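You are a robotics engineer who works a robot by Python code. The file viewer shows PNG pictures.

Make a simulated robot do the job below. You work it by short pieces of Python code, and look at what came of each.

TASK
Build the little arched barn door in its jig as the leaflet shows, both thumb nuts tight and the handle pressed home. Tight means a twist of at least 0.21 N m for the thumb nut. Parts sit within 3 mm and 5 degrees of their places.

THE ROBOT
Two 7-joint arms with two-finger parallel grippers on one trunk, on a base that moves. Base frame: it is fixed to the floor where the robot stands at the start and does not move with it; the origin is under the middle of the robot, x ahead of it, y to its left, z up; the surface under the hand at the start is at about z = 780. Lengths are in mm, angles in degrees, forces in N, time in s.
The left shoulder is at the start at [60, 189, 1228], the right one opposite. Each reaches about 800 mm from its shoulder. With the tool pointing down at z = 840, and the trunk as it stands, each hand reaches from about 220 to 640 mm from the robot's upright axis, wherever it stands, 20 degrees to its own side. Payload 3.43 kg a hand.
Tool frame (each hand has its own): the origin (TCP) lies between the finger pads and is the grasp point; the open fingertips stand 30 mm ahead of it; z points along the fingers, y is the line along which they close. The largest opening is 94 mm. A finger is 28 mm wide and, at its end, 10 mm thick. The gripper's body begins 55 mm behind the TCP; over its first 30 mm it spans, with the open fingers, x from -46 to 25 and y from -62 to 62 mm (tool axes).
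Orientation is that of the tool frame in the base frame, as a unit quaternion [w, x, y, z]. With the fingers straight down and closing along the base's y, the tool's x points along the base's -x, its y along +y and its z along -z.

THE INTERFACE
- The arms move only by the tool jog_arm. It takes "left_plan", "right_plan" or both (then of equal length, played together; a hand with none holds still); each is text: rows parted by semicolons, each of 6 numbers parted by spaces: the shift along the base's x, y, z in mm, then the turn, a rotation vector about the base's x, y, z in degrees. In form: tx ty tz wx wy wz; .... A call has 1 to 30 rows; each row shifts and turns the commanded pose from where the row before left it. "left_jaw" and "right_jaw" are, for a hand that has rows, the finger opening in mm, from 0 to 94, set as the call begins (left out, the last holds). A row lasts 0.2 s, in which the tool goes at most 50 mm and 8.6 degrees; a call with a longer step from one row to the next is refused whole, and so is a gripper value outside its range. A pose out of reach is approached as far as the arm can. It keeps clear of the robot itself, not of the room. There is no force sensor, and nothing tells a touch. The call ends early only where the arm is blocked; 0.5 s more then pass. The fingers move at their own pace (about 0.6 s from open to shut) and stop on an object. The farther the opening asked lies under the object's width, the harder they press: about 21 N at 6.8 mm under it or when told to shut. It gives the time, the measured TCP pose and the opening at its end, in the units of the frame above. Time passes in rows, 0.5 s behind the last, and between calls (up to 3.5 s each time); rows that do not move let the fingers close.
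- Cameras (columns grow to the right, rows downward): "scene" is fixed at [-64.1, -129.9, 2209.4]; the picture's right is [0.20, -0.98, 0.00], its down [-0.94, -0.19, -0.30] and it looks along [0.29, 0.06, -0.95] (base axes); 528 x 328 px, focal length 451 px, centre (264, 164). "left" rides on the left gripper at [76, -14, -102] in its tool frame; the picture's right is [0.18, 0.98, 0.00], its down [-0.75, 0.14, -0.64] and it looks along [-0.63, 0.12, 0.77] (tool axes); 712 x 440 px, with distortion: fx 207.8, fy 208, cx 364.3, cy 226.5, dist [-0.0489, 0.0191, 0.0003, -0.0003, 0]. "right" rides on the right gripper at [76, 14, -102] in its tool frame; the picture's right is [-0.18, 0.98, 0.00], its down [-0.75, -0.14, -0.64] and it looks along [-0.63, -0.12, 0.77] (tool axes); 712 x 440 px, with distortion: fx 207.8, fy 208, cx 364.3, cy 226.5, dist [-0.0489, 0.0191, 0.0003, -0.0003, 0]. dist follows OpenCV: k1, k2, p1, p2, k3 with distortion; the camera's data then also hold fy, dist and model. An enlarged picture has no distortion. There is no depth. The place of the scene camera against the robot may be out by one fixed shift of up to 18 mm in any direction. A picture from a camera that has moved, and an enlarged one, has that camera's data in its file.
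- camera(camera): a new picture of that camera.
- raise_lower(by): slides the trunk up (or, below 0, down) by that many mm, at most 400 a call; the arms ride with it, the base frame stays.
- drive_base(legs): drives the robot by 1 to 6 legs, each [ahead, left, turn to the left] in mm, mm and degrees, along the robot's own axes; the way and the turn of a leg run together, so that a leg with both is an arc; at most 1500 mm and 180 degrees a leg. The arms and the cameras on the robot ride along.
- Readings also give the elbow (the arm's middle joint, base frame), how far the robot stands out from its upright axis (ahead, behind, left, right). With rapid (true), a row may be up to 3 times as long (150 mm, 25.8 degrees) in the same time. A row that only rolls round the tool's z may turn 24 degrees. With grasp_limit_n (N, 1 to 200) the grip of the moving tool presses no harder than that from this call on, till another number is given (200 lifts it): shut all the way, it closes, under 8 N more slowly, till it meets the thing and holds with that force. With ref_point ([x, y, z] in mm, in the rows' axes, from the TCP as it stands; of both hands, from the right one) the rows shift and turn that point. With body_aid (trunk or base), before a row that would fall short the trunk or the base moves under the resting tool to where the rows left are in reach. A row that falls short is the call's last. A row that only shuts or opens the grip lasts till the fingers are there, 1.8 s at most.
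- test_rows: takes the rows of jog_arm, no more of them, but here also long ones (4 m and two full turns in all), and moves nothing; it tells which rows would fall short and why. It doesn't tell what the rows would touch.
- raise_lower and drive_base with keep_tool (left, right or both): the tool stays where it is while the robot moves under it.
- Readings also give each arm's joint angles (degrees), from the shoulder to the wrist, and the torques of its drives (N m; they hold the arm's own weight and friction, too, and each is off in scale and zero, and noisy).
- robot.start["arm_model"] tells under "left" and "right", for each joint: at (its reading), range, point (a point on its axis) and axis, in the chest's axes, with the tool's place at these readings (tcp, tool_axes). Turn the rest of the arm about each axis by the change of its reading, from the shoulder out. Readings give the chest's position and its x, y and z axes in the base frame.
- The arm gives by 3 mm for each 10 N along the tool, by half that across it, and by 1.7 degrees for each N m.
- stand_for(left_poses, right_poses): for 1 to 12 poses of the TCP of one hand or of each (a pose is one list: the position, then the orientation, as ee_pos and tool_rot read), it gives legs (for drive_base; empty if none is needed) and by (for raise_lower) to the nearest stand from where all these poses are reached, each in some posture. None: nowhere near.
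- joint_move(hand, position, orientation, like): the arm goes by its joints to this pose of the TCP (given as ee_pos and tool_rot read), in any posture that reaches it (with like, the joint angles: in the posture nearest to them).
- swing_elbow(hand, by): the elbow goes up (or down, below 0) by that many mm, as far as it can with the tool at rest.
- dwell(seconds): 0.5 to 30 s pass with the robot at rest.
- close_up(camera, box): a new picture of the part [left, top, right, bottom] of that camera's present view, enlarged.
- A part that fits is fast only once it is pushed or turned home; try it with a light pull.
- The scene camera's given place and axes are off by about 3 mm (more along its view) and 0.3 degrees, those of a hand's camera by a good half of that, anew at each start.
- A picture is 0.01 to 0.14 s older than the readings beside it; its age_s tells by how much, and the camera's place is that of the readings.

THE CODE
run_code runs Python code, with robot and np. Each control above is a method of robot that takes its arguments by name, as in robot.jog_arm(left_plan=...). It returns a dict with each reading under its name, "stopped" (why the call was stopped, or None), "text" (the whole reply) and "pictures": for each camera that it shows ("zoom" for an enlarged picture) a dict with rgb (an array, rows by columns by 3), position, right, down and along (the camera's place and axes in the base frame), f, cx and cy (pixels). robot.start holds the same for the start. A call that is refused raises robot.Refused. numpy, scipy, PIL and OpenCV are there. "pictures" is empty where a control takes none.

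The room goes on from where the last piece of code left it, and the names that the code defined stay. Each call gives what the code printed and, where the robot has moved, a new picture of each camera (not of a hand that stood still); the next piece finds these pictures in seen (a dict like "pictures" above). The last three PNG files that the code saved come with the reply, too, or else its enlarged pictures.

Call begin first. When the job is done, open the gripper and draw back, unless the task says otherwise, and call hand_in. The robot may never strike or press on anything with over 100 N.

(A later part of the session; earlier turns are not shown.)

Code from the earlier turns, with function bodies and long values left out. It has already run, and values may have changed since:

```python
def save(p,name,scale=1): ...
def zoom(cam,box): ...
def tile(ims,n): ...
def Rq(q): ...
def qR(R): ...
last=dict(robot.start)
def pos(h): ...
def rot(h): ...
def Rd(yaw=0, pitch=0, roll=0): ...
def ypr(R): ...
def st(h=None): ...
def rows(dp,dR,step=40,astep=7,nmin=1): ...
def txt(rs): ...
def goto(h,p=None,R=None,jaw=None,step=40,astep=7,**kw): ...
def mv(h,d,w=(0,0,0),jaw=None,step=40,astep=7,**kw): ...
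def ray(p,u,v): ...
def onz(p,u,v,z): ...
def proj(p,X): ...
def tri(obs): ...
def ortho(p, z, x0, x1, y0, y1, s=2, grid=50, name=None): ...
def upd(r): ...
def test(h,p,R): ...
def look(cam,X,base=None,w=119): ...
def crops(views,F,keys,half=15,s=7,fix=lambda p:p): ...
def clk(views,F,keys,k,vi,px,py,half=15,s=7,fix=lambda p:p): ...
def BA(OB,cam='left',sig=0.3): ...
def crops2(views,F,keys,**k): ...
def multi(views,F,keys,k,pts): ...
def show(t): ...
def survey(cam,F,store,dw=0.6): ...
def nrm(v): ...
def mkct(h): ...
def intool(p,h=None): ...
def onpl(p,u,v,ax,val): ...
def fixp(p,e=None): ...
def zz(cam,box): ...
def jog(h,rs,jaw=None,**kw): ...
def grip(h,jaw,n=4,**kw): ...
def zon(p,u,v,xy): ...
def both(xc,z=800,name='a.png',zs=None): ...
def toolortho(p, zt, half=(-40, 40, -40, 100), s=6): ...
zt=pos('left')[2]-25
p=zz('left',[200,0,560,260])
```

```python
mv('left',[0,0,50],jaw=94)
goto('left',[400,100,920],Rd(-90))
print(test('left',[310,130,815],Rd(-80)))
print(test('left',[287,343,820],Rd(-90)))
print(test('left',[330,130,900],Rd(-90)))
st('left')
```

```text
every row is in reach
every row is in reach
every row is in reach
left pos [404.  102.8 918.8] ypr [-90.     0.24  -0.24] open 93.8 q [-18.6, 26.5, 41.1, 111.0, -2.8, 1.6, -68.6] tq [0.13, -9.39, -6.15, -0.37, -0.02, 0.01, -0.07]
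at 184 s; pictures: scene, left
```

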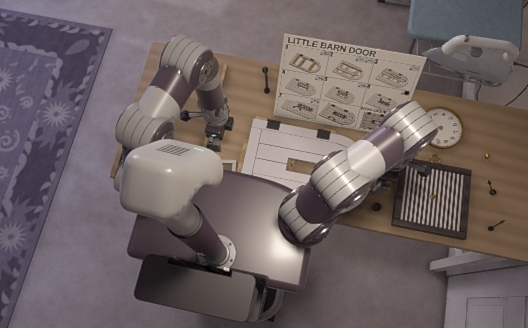

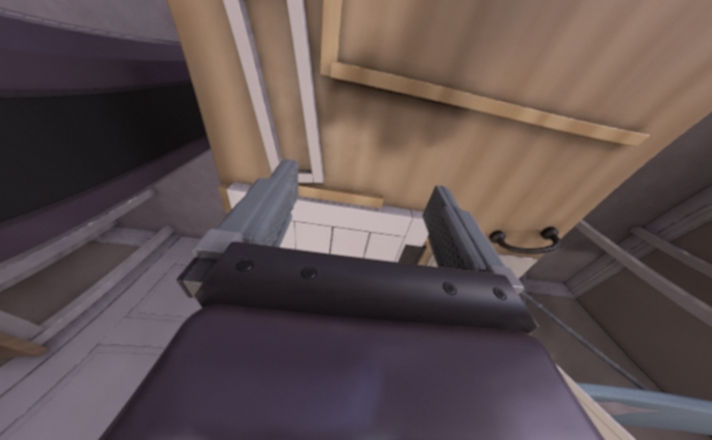

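```python
FW={'W1':[331,222,793],'W2':[273,212,793],'W3':[359,50,793],'W4':[301,41,793]}
v3=[]
for P,yaw in (([390,160,900],-90),([325,175,900],-80),([345,60,900],-80),([330,270,880],-80)):
    goto('left',P,Rd(yaw));survey('left',FW,v3)
st('left')
save(crops(v3,FW,list(FW),half=18,s=7,fix=fixp),'a.png')
p=look('left',[302,217,788],w=150);save(p,'b.png',2)
```

```text
left pos [329.6 270.1 881.3] ypr [-80.02  -0.03   0.32] open 93.8 q [24.2, 31.7, 49.6, 115.7, -0.5, -17.3, -103.7] tq [-0.07, -8.35, -4.97, 1.65, 0.03, -0.11, -0.07]
at 191 s; pictures: scene, left, a.png, b.png
```

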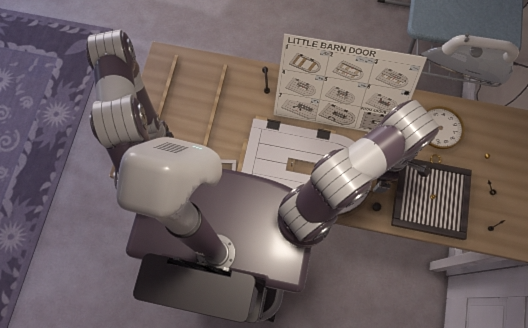

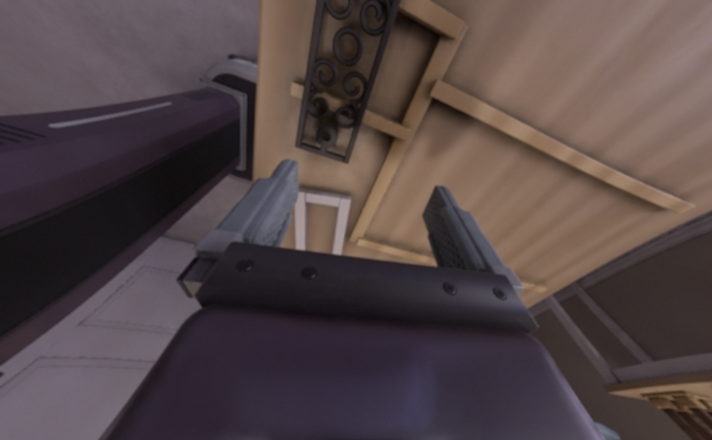

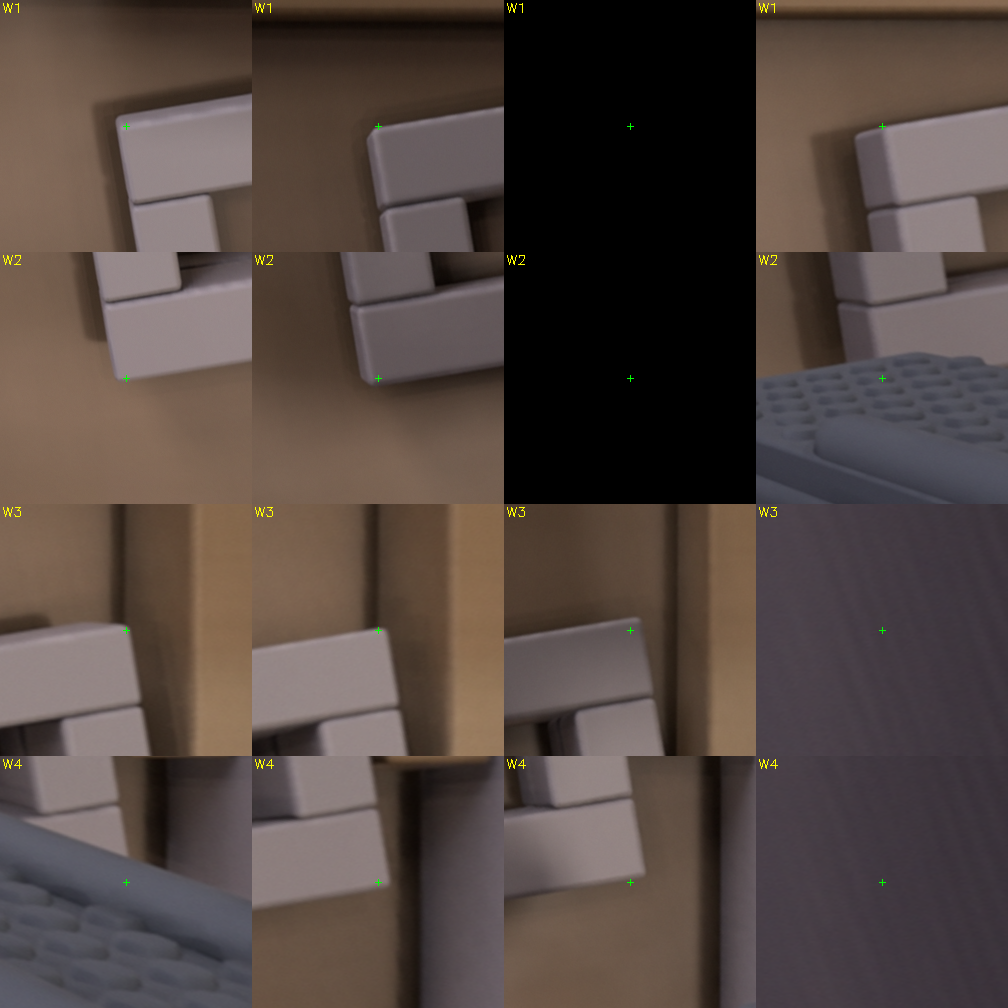

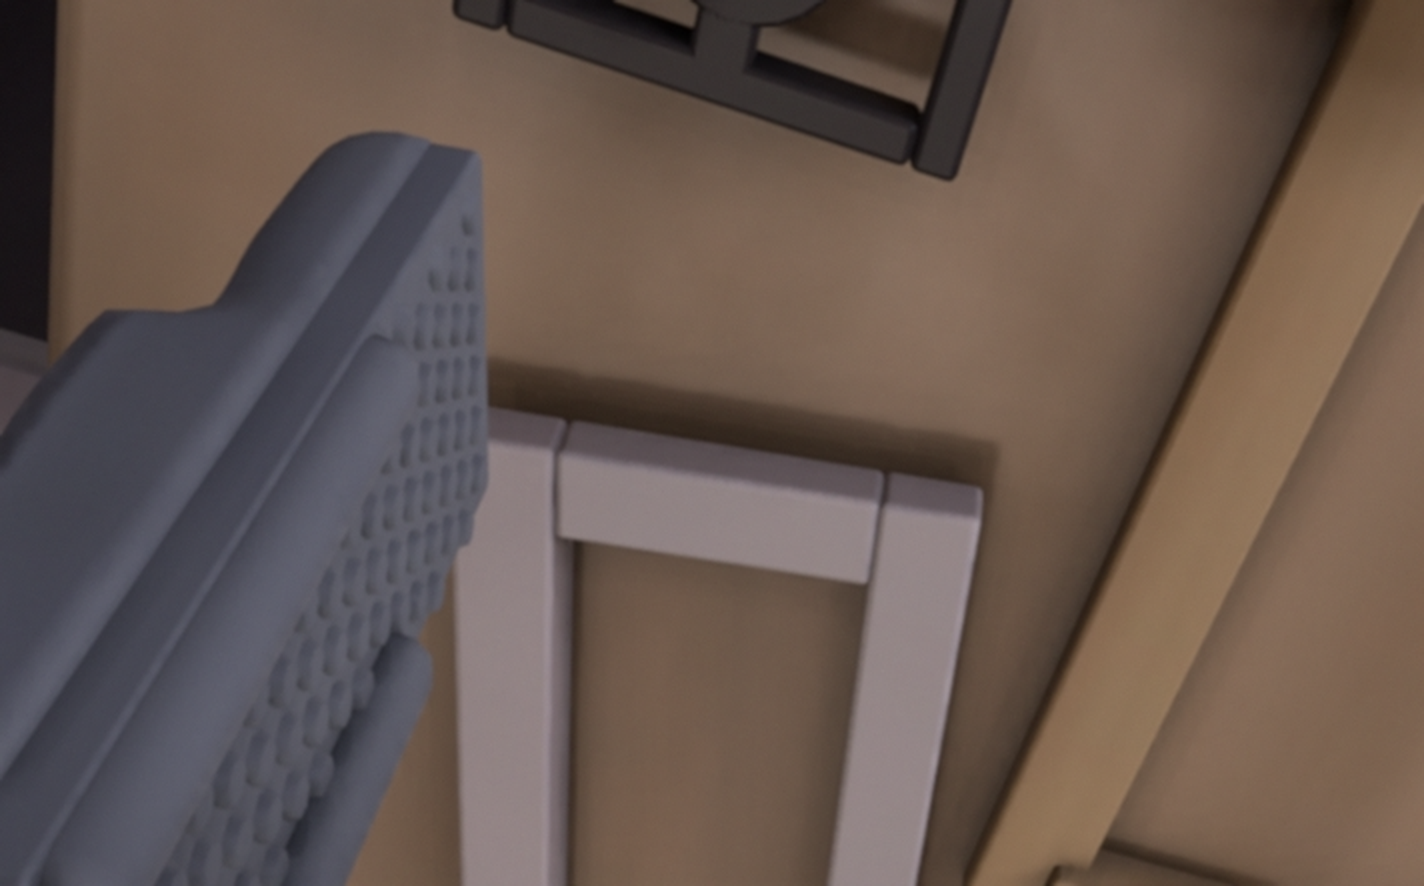

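```python
def multi1(views,F,keys,k,pts,half,s):
    n=int(2*half*s);o=[]
    for px,py in pts:
        o.append(clk(views,F,keys,k,int(px//n),px,py,half=half,s=s,fix=fixp))
    return [(fixp(p),u,v) for p,u,v in o]
W={}
for n,k,pts in [('i1','W1',[(208,196),(463,199),(976,197)]),('i2','W2',[(180,290),(434,287),(946,291)]),('j3','W3',[(139,706),(398,706),(652,697)]),('j4','W4',[(118,806),(376,808),(631,799)]),('b1','W1',[(116,118),(368,138),(856,135)]),('o1','W1',[(121,126),(375,128),(884,127)]),('o2','W2',[(119,379),(372,382)]),('o3','W3',[(129,629),(386,628),(640,619)]),('o4','W4',[(389,885),(644,875)])]:
    W[n],r_=tri(multi1(v3,FW,list(FW),k,pts,18,7));print(n,W[n],r_)
c=np.mean([W[k] for k in('o1','o2','o3','o4')],0);d=W['o3']+W['o4']-W['o1']-W['o2'];print(c,np.degrees(np.arctan2(d[0],-d[1])),np.linalg.norm(d)/2,np.linalg.norm(W['o1']-W['o2']),np.linalg.norm(W['o3']-W['o4']))
```

```text
i1 [320.82 210.12 794.5 ] [0.66, 0.4, 0.42]
i2 [285.98 204.36 794.7 ] [0.34, 0.13, 0.45]
j3 [348.59  46.99 792.54] [0.76, 0.42, 0.94]
j4 [312.    40.67 792.06] [0.64, 0.44, 0.87]
b1 [330.59 222.78 787.49] [0.6, 0.44, 0.36]
o1 [330.83 222.53 793.82] [0.42, 0.24, 0.27]
o2 [272.34 212.77 791.91] [0.11, 0.11]
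o3 [359.67  48.86 792.88] [0.7, 0.37, 0.96]
o4 [301.24  38.23 791.61] [0.66, 0.66]
[316.02 130.6  792.55] 9.415980128571261 176.4844422622242 59.33215319662871 59.392795590902914
at 191 s; pictures: none, as the robot has not moved
```

```python
goto('left',[316,131,870],Rd(-80.6),jaw=74)
mv('left',[0,0,-35],step=10);st('left')
d=np.array([316,131,820])-pos('left');mv('left',d,step=4);upd(robot.dwell(seconds=.5));st('left')
p=zz('left',[230,0,560,240]);save(toolortho(p,26,(-50,50,-40,110),s=7),'a.png')
```

```text
left pos [314.  129.1 831.6] ypr [-80.51  -0.22  -0.26] open 74.0 q [-18.8, 41.2, 55.3, 108.2, -0.8, -24.7, -60.9] tq [-0.39, -9.12, -3.51, 2.47, 0.07, -0.13, -0.07]
left pos [316.3 131.2 822.6] ypr [-80.51  -0.31  -0.19] open 74.0 q [-17.9, 43.5, 55.4, 105.8, -0.8, -24.7, -61.8] tq [0.11, -8.72, -3.53, 2.36, 0.02, -0.04, -0.06]
at 195 s; pictures: scene, left, a.png
```

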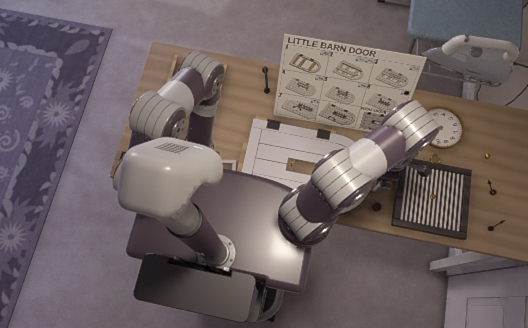

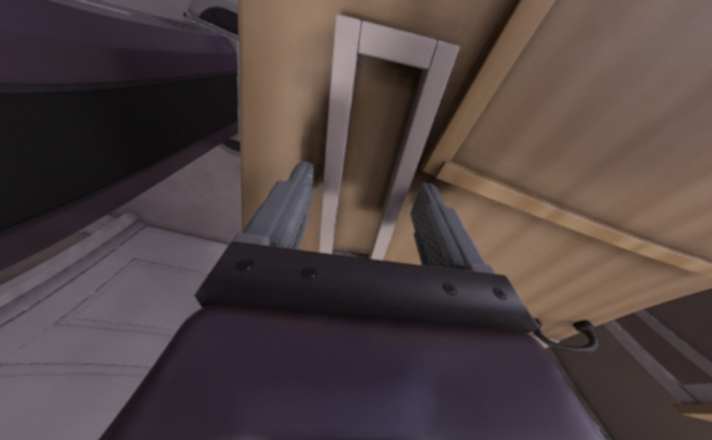

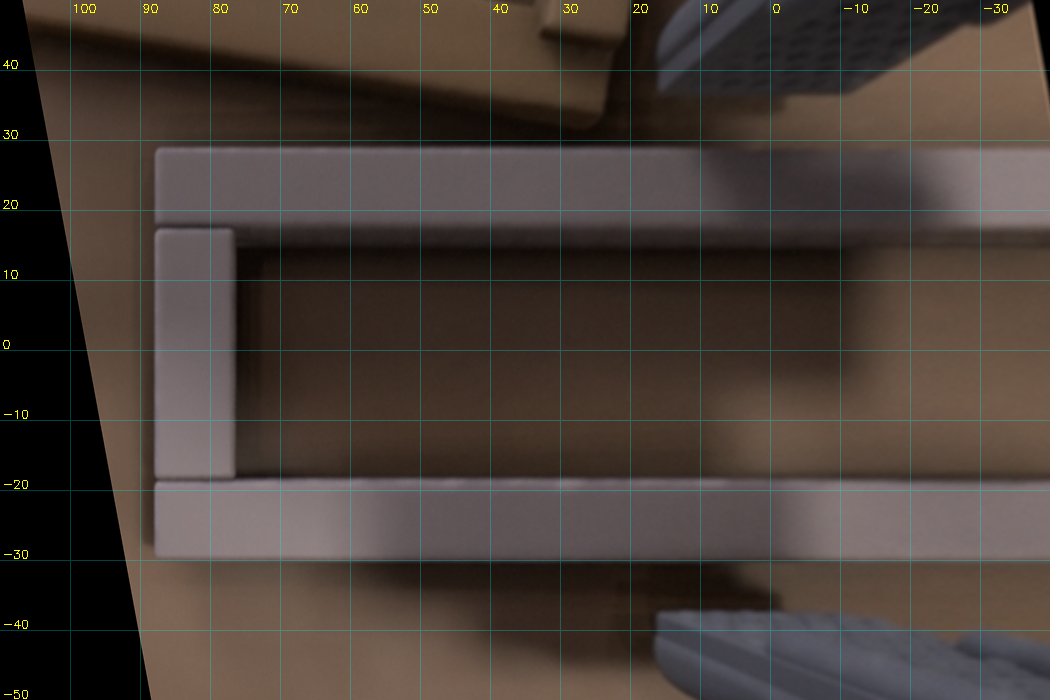

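```python
mv('left',[-0.3,0,-3.2],step=1.5);st('left');grip('left',0);st('left')
G0=zz('left',[270,0,520,240])
mv('left',[0,0,15],step=4);upd(robot.dwell(seconds=.5));st('left')
G1=zz('left',[270,0,520,240])
save(np.vstack([toolortho(G0,25,(-40,40,-40,100),s=7),toolortho(G1,25,(-40,40,-40,100),s=7)]),'a.png')
p=zz('left',[290,140,450,239]);save(p,'b.png',2)
```

```text
left pos [316.6 131.5 819. ] ypr [-80.51  -0.31  -0.19] open 74.0 q [-17.8, 43.9, 55.4, 105.3, -0.8, -24.7, -61.9] tq [0.05, -9.12, -3.65, 2.6, 0.02, 0.01, -0.05]
left pos [316.5 131.4 819.1] ypr [-80.51  -0.16  -0.01] open 59.0 q [-18.2, 43.9, 55.6, 105.4, -0.3, -25.1, -62.0] tq [0.31, -8.67, -3.68, 2.48, 0.07, 0.07, -0.08]
left pos [315.5 130.1 833.3] ypr [-80.51  -0.09   0.07] open 59.0 q [-18.7, 40.8, 55.1, 108.2, -0.1, -24.3, -61.8] tq [-0.24, -8.52, -3.77, 2.56, 0.02, -0.06, -0.08]
at 199 s; pictures: scene, left, a.png, b.png
```

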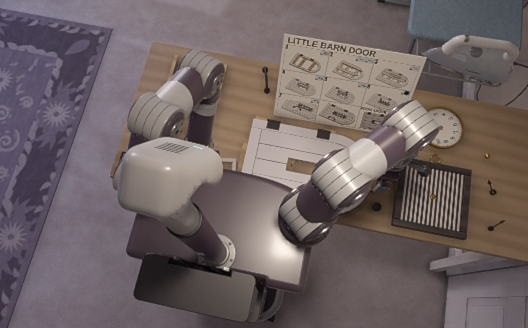

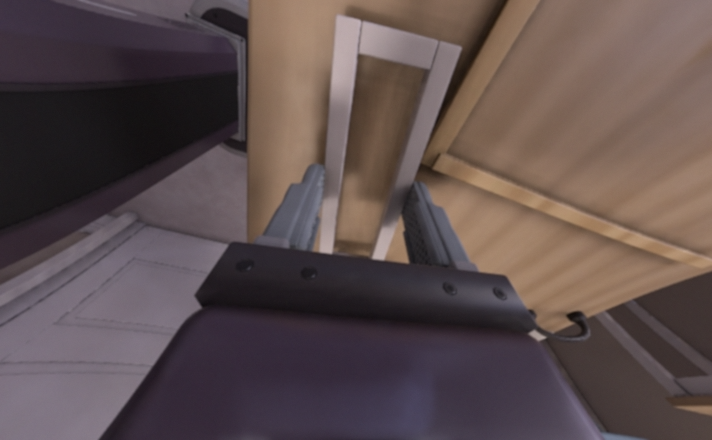

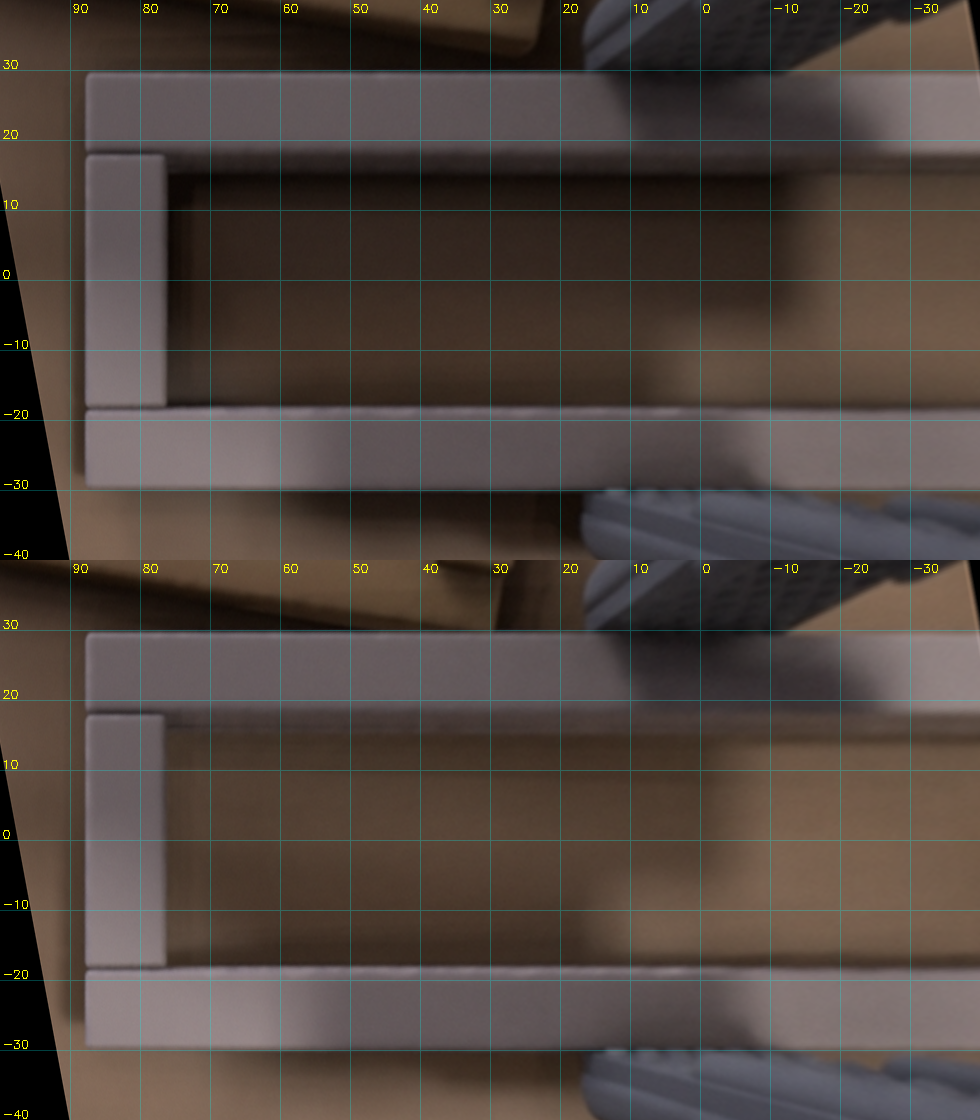

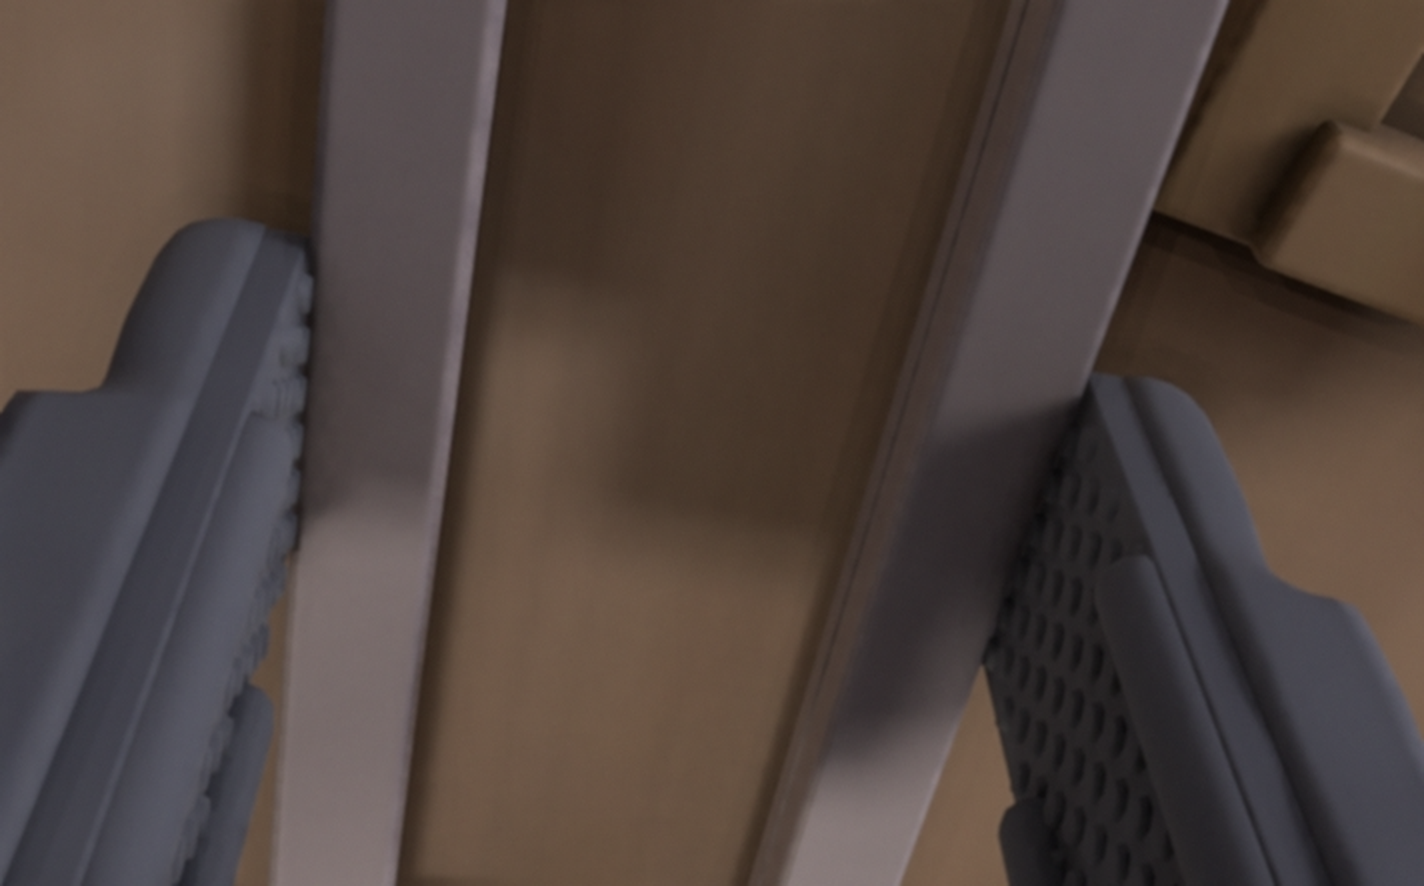

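```python
mv('left',[0,0,55],step=15)
goto('left',[380,50,890],Rd(-90.15),step=25,astep=4)
goto('left',[378.6,-196.3,880],Rd(-90.15),step=25)
mv('left',[0,0,-15],step=8);st('left')
d=np.array([378.6,-196.3,843])-pos('left');mv('left',d,step=5);upd(robot.dwell(seconds=.5));st('left')
zt=pos('left')[2]-25
p=zz('left',[250,0,500,200]);save(np.vstack([ortho(fixp(p),zt,340,420,-200,-95,8,10),ortho(fixp(p),800,340,420,-200,-95,8,10)]),'b.png');
p=look('right',[378,-265,810]);save(p,'a.png',2)
```

```text
left pos [ 377.2 -196.1  865.4] ypr [-90.32  -0.08  -0.24] open 59.0 q [-58.6, 57.6, 24.1, 71.7, 0.5, 26.5, -32.1] tq [-0.65, -14.42, -8.1, -2.57, -0.02, -0.12, 0.03]
left pos [ 380.8 -195.6  841.1] ypr [-90.32  -0.08  -0.24] open 59.0 q [-58.5, 61.6, 24.0, 68.8, 0.5, 25.5, -32.2] tq [-0.04, -15.23, -8.09, -2.35, 0.01, -0.02, -0.01]
at 207 s; pictures: scene, left, b.png, a.png
```

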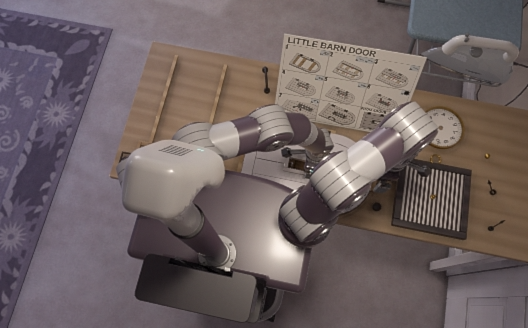

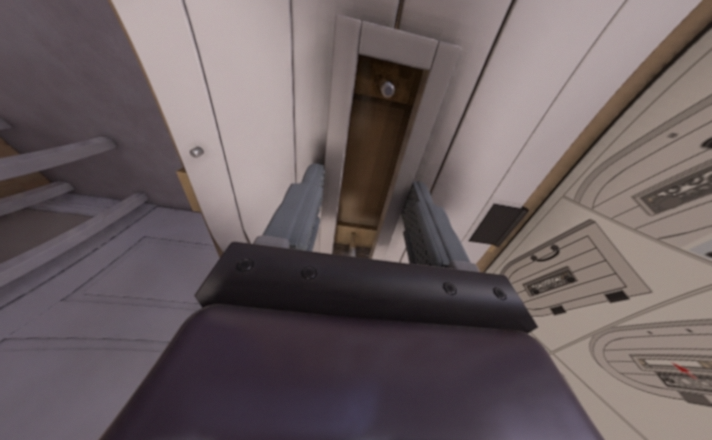

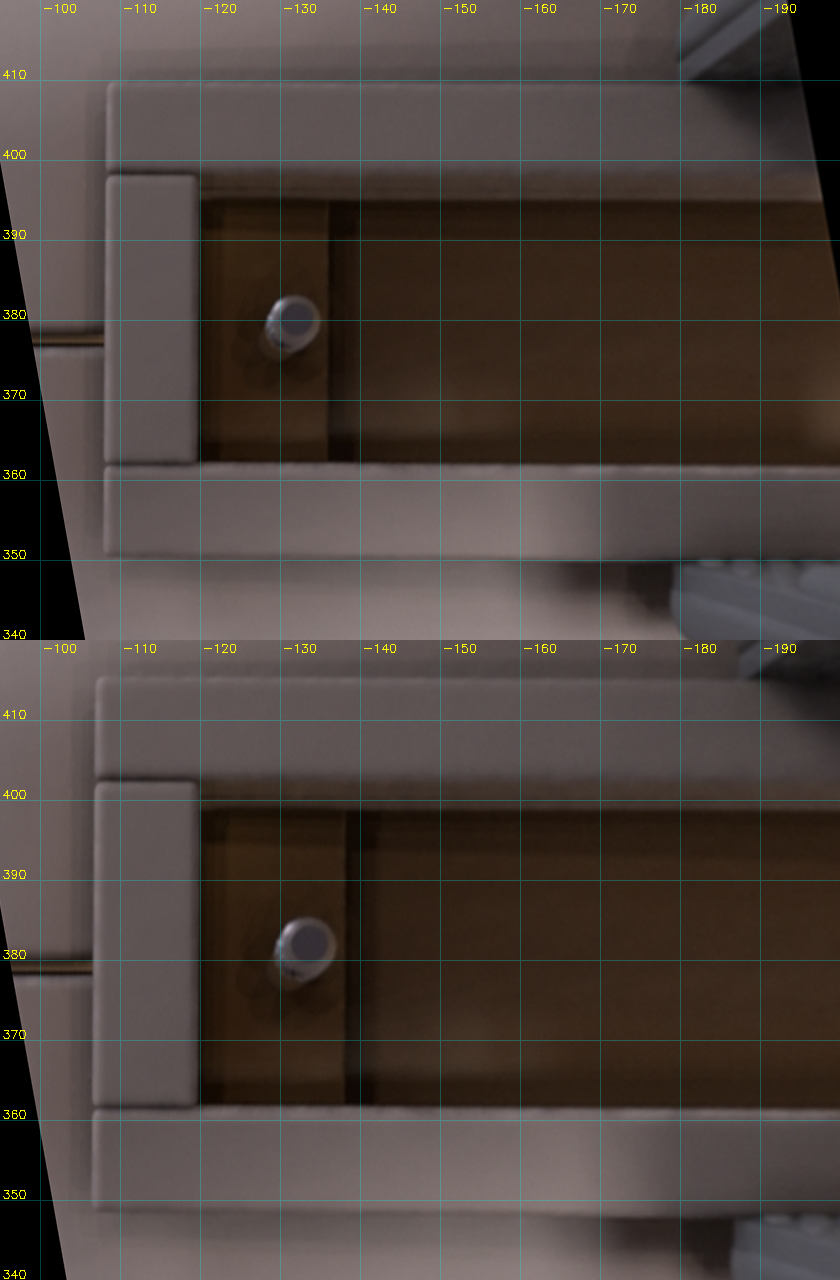

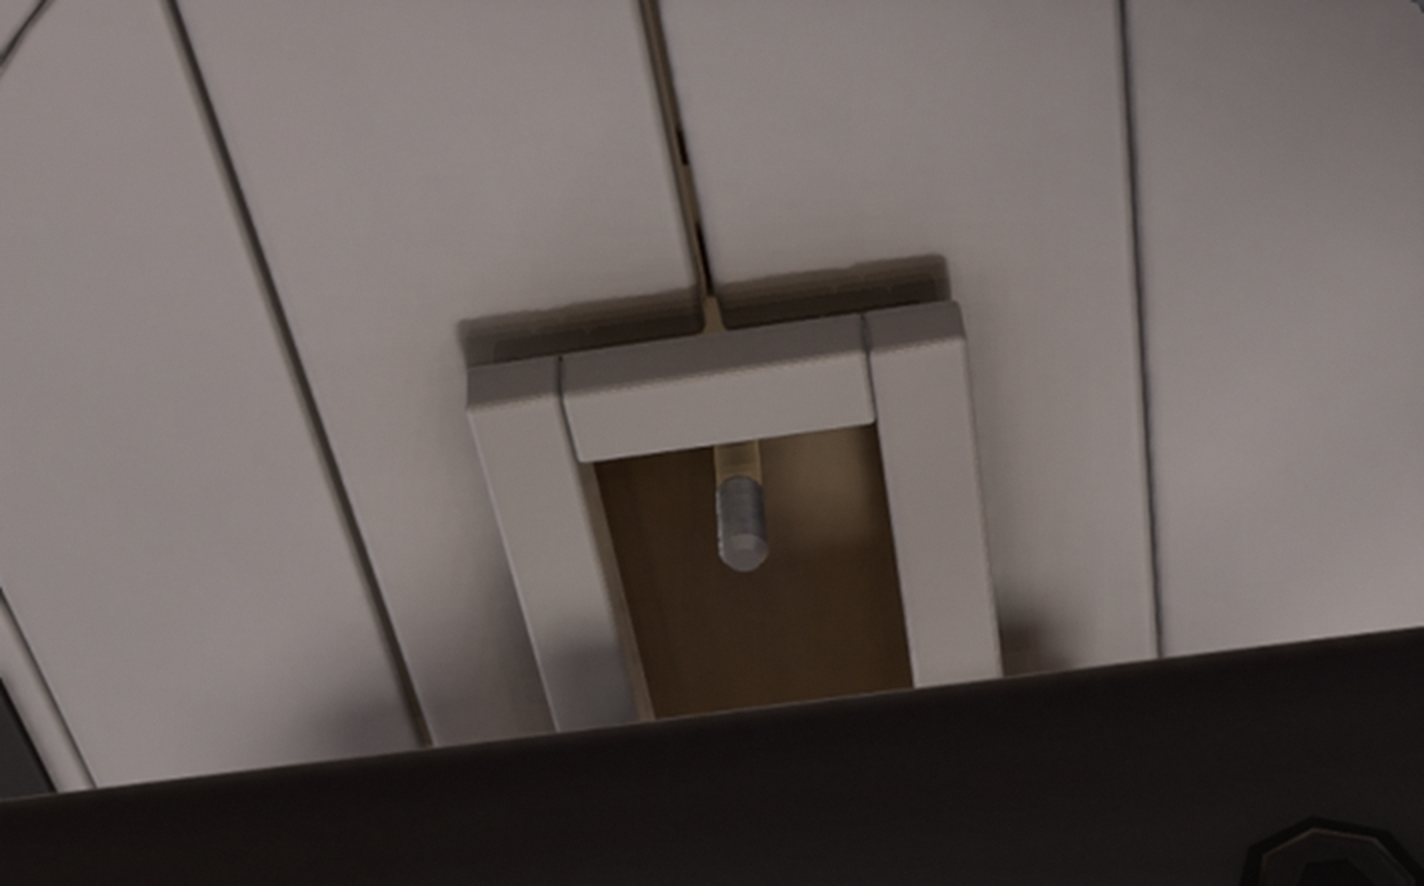

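```python
mv('left',[-0.9,0.7,0],w=(0,0,.1));st('left')
for i in range(4):
    mv('left',[0,0,-2.7],step=1.4);st('left')
    if abs(last['left_joint torques'][5])>.3 or last['left_joint torques'][2]>-7.2: break
upd(robot.dwell(seconds=.5))
zt=pos('left')[2]-25
p=zz('left',[250,0,500,200]);save(np.vstack([ortho(fixp(p),zt,340,420,-200,-95,8,10),toolortho(p,25,(-40,40,-5,100),s=8)]),'b.png');
p=look('right',[378,-265,810]);save(p,'a.png',2)
```

```text
left pos [ 377.9 -194.3  841.1] ypr [-90.32  -0.16  -0.16] open 59.0 q [-58.7, 61.3, 24.2, 69.2, 0.5, 25.1, -32.0] tq [-0.12, -15.07, -8.18, -2.17, 0.05, 0.03, -0.06]
left pos [ 377.6 -195.3  838.1] ypr [-90.32  -0.08  -0.24] open 59.0 q [-58.6, 61.7, 24.2, 68.9, 0.5, 25.1, -32.1] tq [0.4, -14.58, -8.63, -2.67, 0.08, -0.1, -0.11]
left pos [ 378.5 -195.8  837.8] ypr [-90.     0.08  -0.08] open 59.4 q [-58.7, 62.3, 24.0, 68.4, -0.1, 25.2, -31.2] tq [-0.41, -14.05, -6.9, -1.16, 0.25, -0.1, 0.04]
at 209 s; pictures: scene, left, b.png, a.png
```

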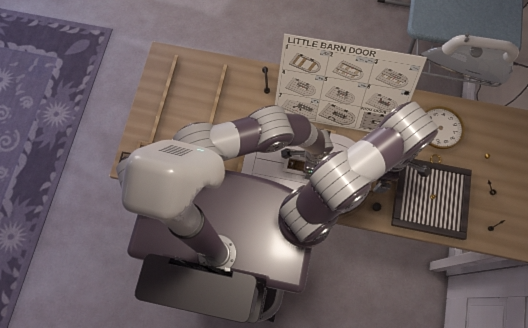

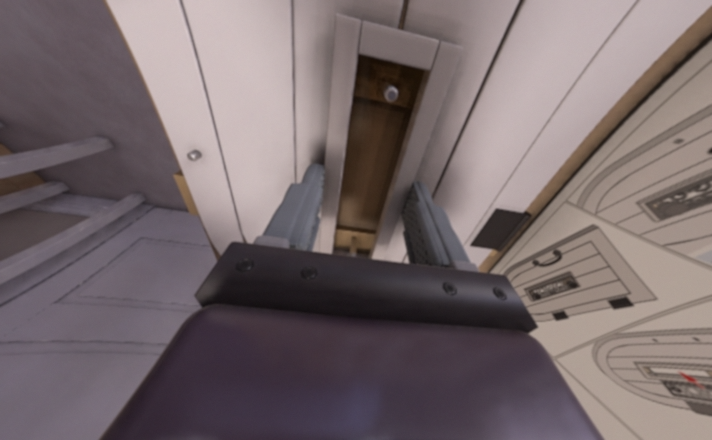

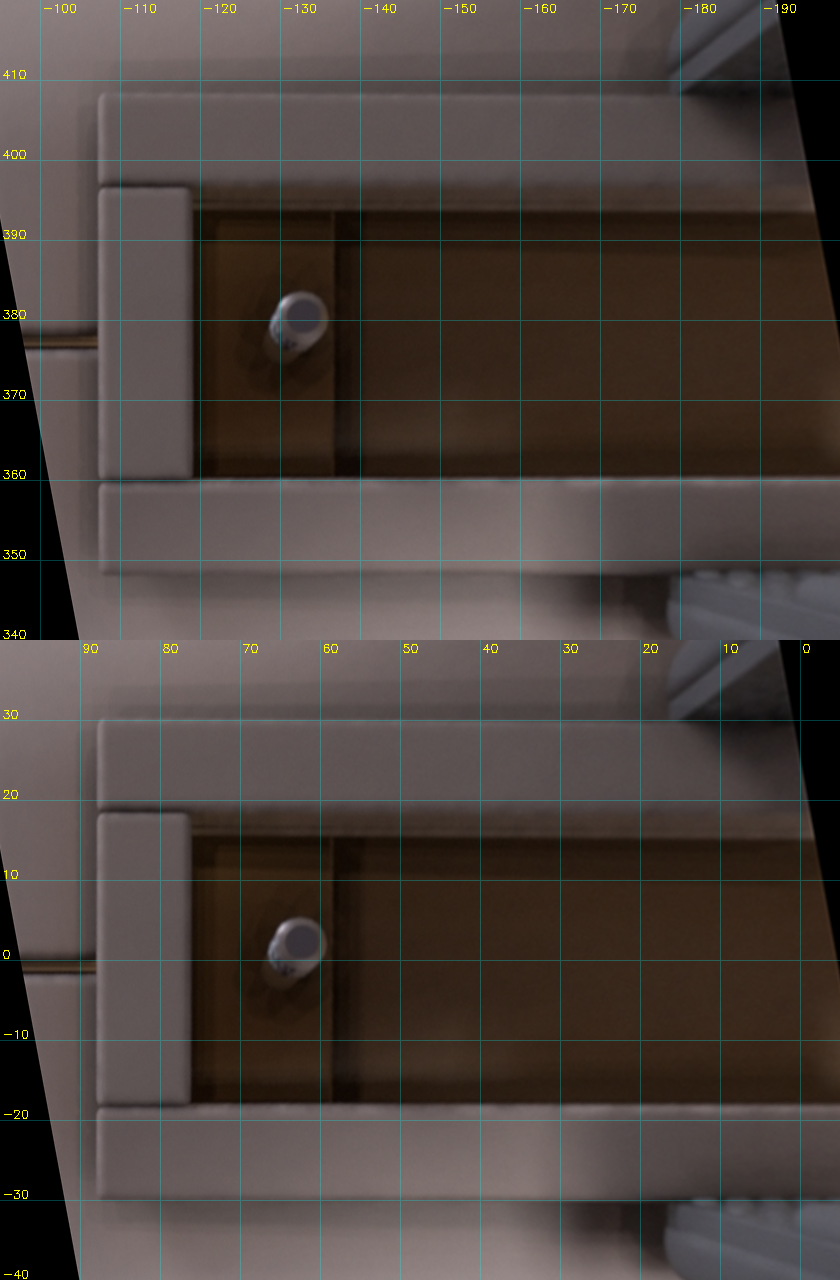

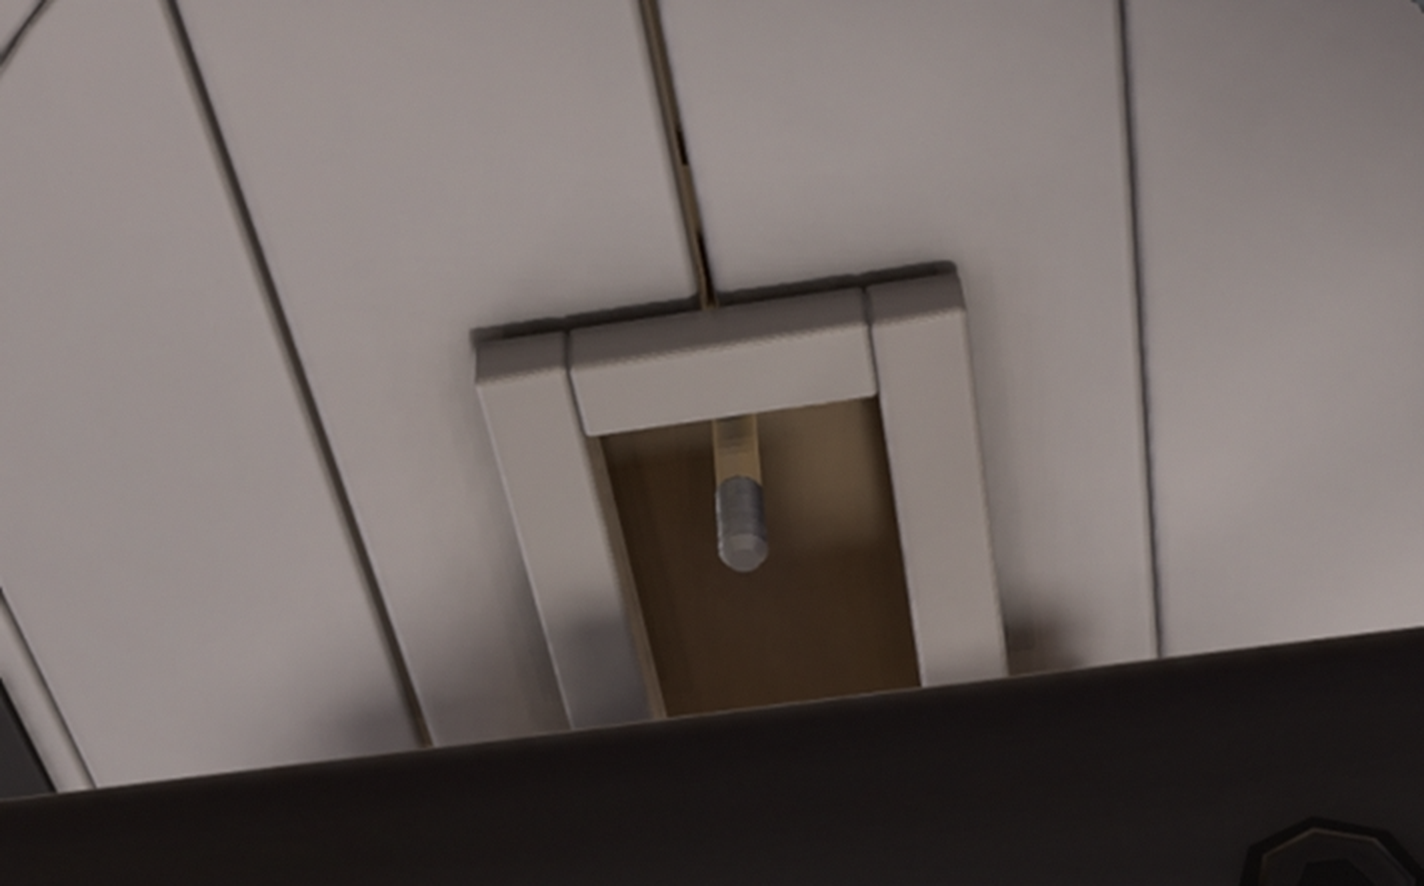

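```python
mv('left',[0,-1.3,1.0],step=.6);upd(robot.dwell(seconds=.5));st('left')
def wv():
    zt=pos('left')[2]-25
    p=zz('left',[250,0,500,200]);save(np.vstack([ortho(fixp(p),zt,340,420,-200,-95,8,10),toolortho(p,25,(-40,40,-5,100),s=8)]),'b.png');
    p=look('right',[378,-265,810]);save(p,'a.png',2)
wv()
```

```text
left pos [ 379.4 -197.1  836.5] ypr [-89.68  -0.24  -0.08] open 59.0 q [-58.6, 62.3, 24.0, 68.3, 0.5, 25.1, -31.6] tq [0.04, -15.14, -8.19, -2.44, 0.05, -0.06, -0.07]
at 210 s; pictures: scene, b.png, a.png
```

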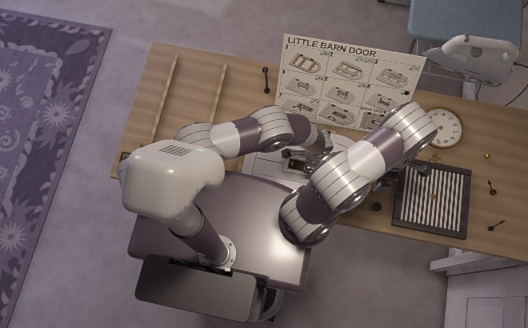

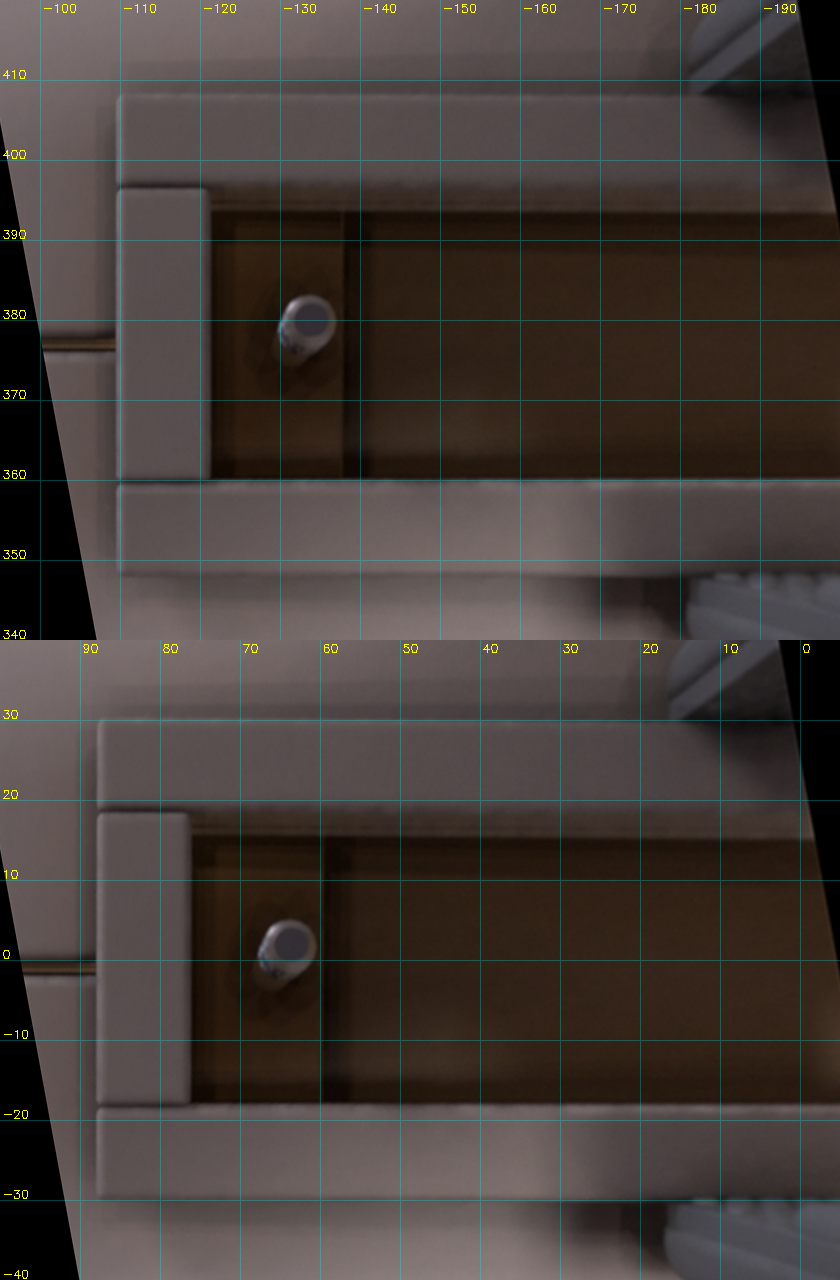

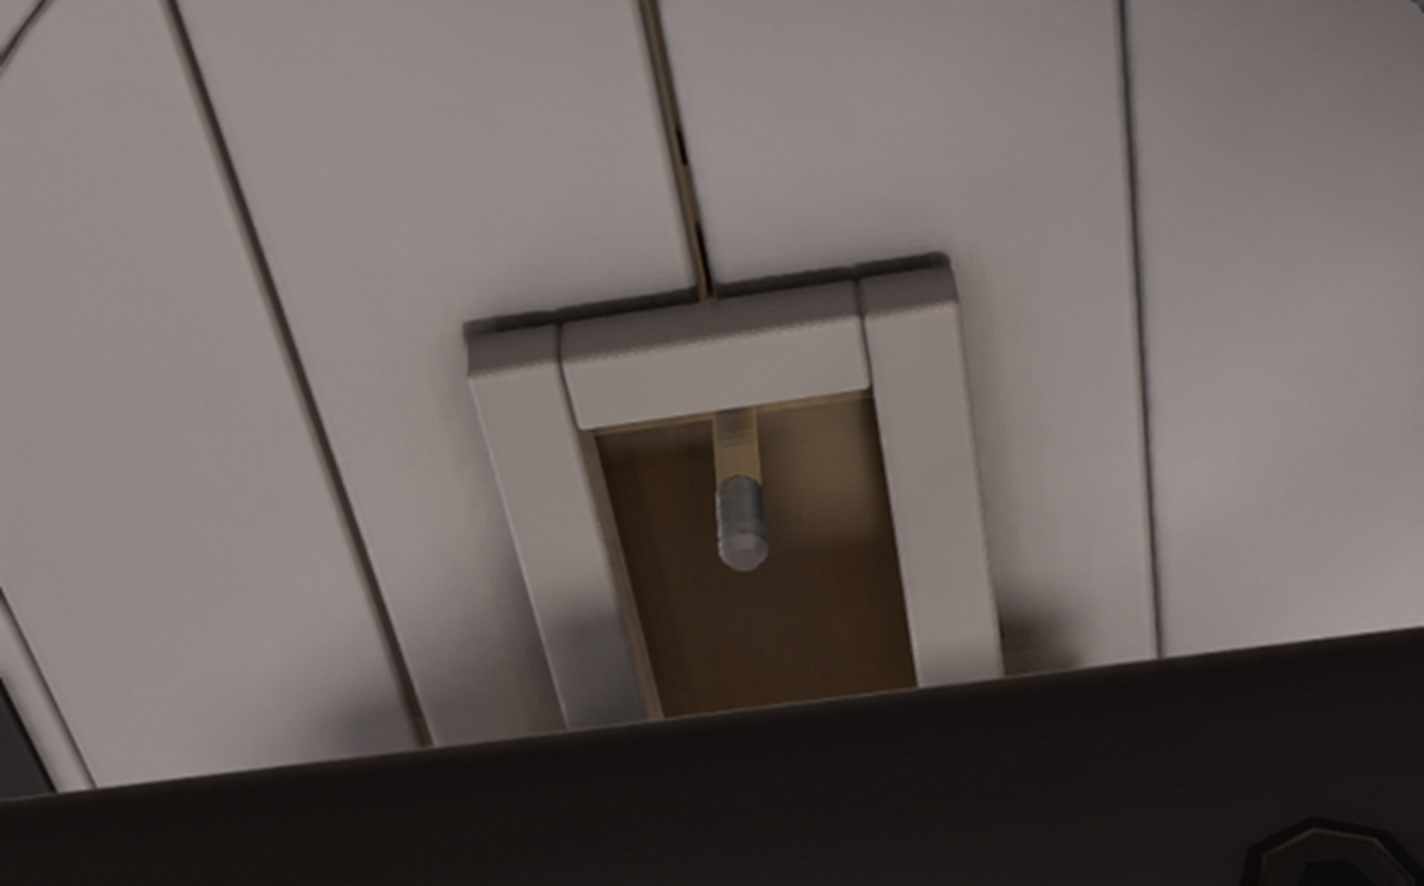

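```python
mv('left',[0,0,0],w=(0,0,-.3))
for i in range(4):
    mv('left',[0,0,-1.6],step=1);st('left')
    if abs(last['left_joint torques'][5])>.3 or last['left_joint torques'][2]>-7.3: break
upd(robot.dwell(seconds=.5));wv()
```

```text
left pos [ 379.  -198.3  835. ] ypr [-90.16  -0.32  -0.16] open 59.0 q [-58.6, 62.7, 23.9, 68.0, 0.7, 25.1, -32.4] tq [0.43, -14.61, -7.73, -2.1, 0.09, -0.17, -0.07]
left pos [ 378.6 -197.8  834.6] ypr [-90.16  -0.57  -0.24] open 59.0 q [-58.5, 62.5, 24.2, 68.3, 1.0, 24.6, -32.6] tq [0.15, -13.97, -7.59, -2.18, -0.14, 0.23, -0.1]
left pos [ 378.6 -197.   833.7] ypr [-90.16  -0.41  -0.24] open 59.0 q [-58.6, 62.9, 24.1, 68.0, 1.0, 24.8, -32.5] tq [1.21, -12.33, -7.0, -1.97, -0.21, -0.25, -0.18]
at 213 s; pictures: scene, left, b.png, a.png
```

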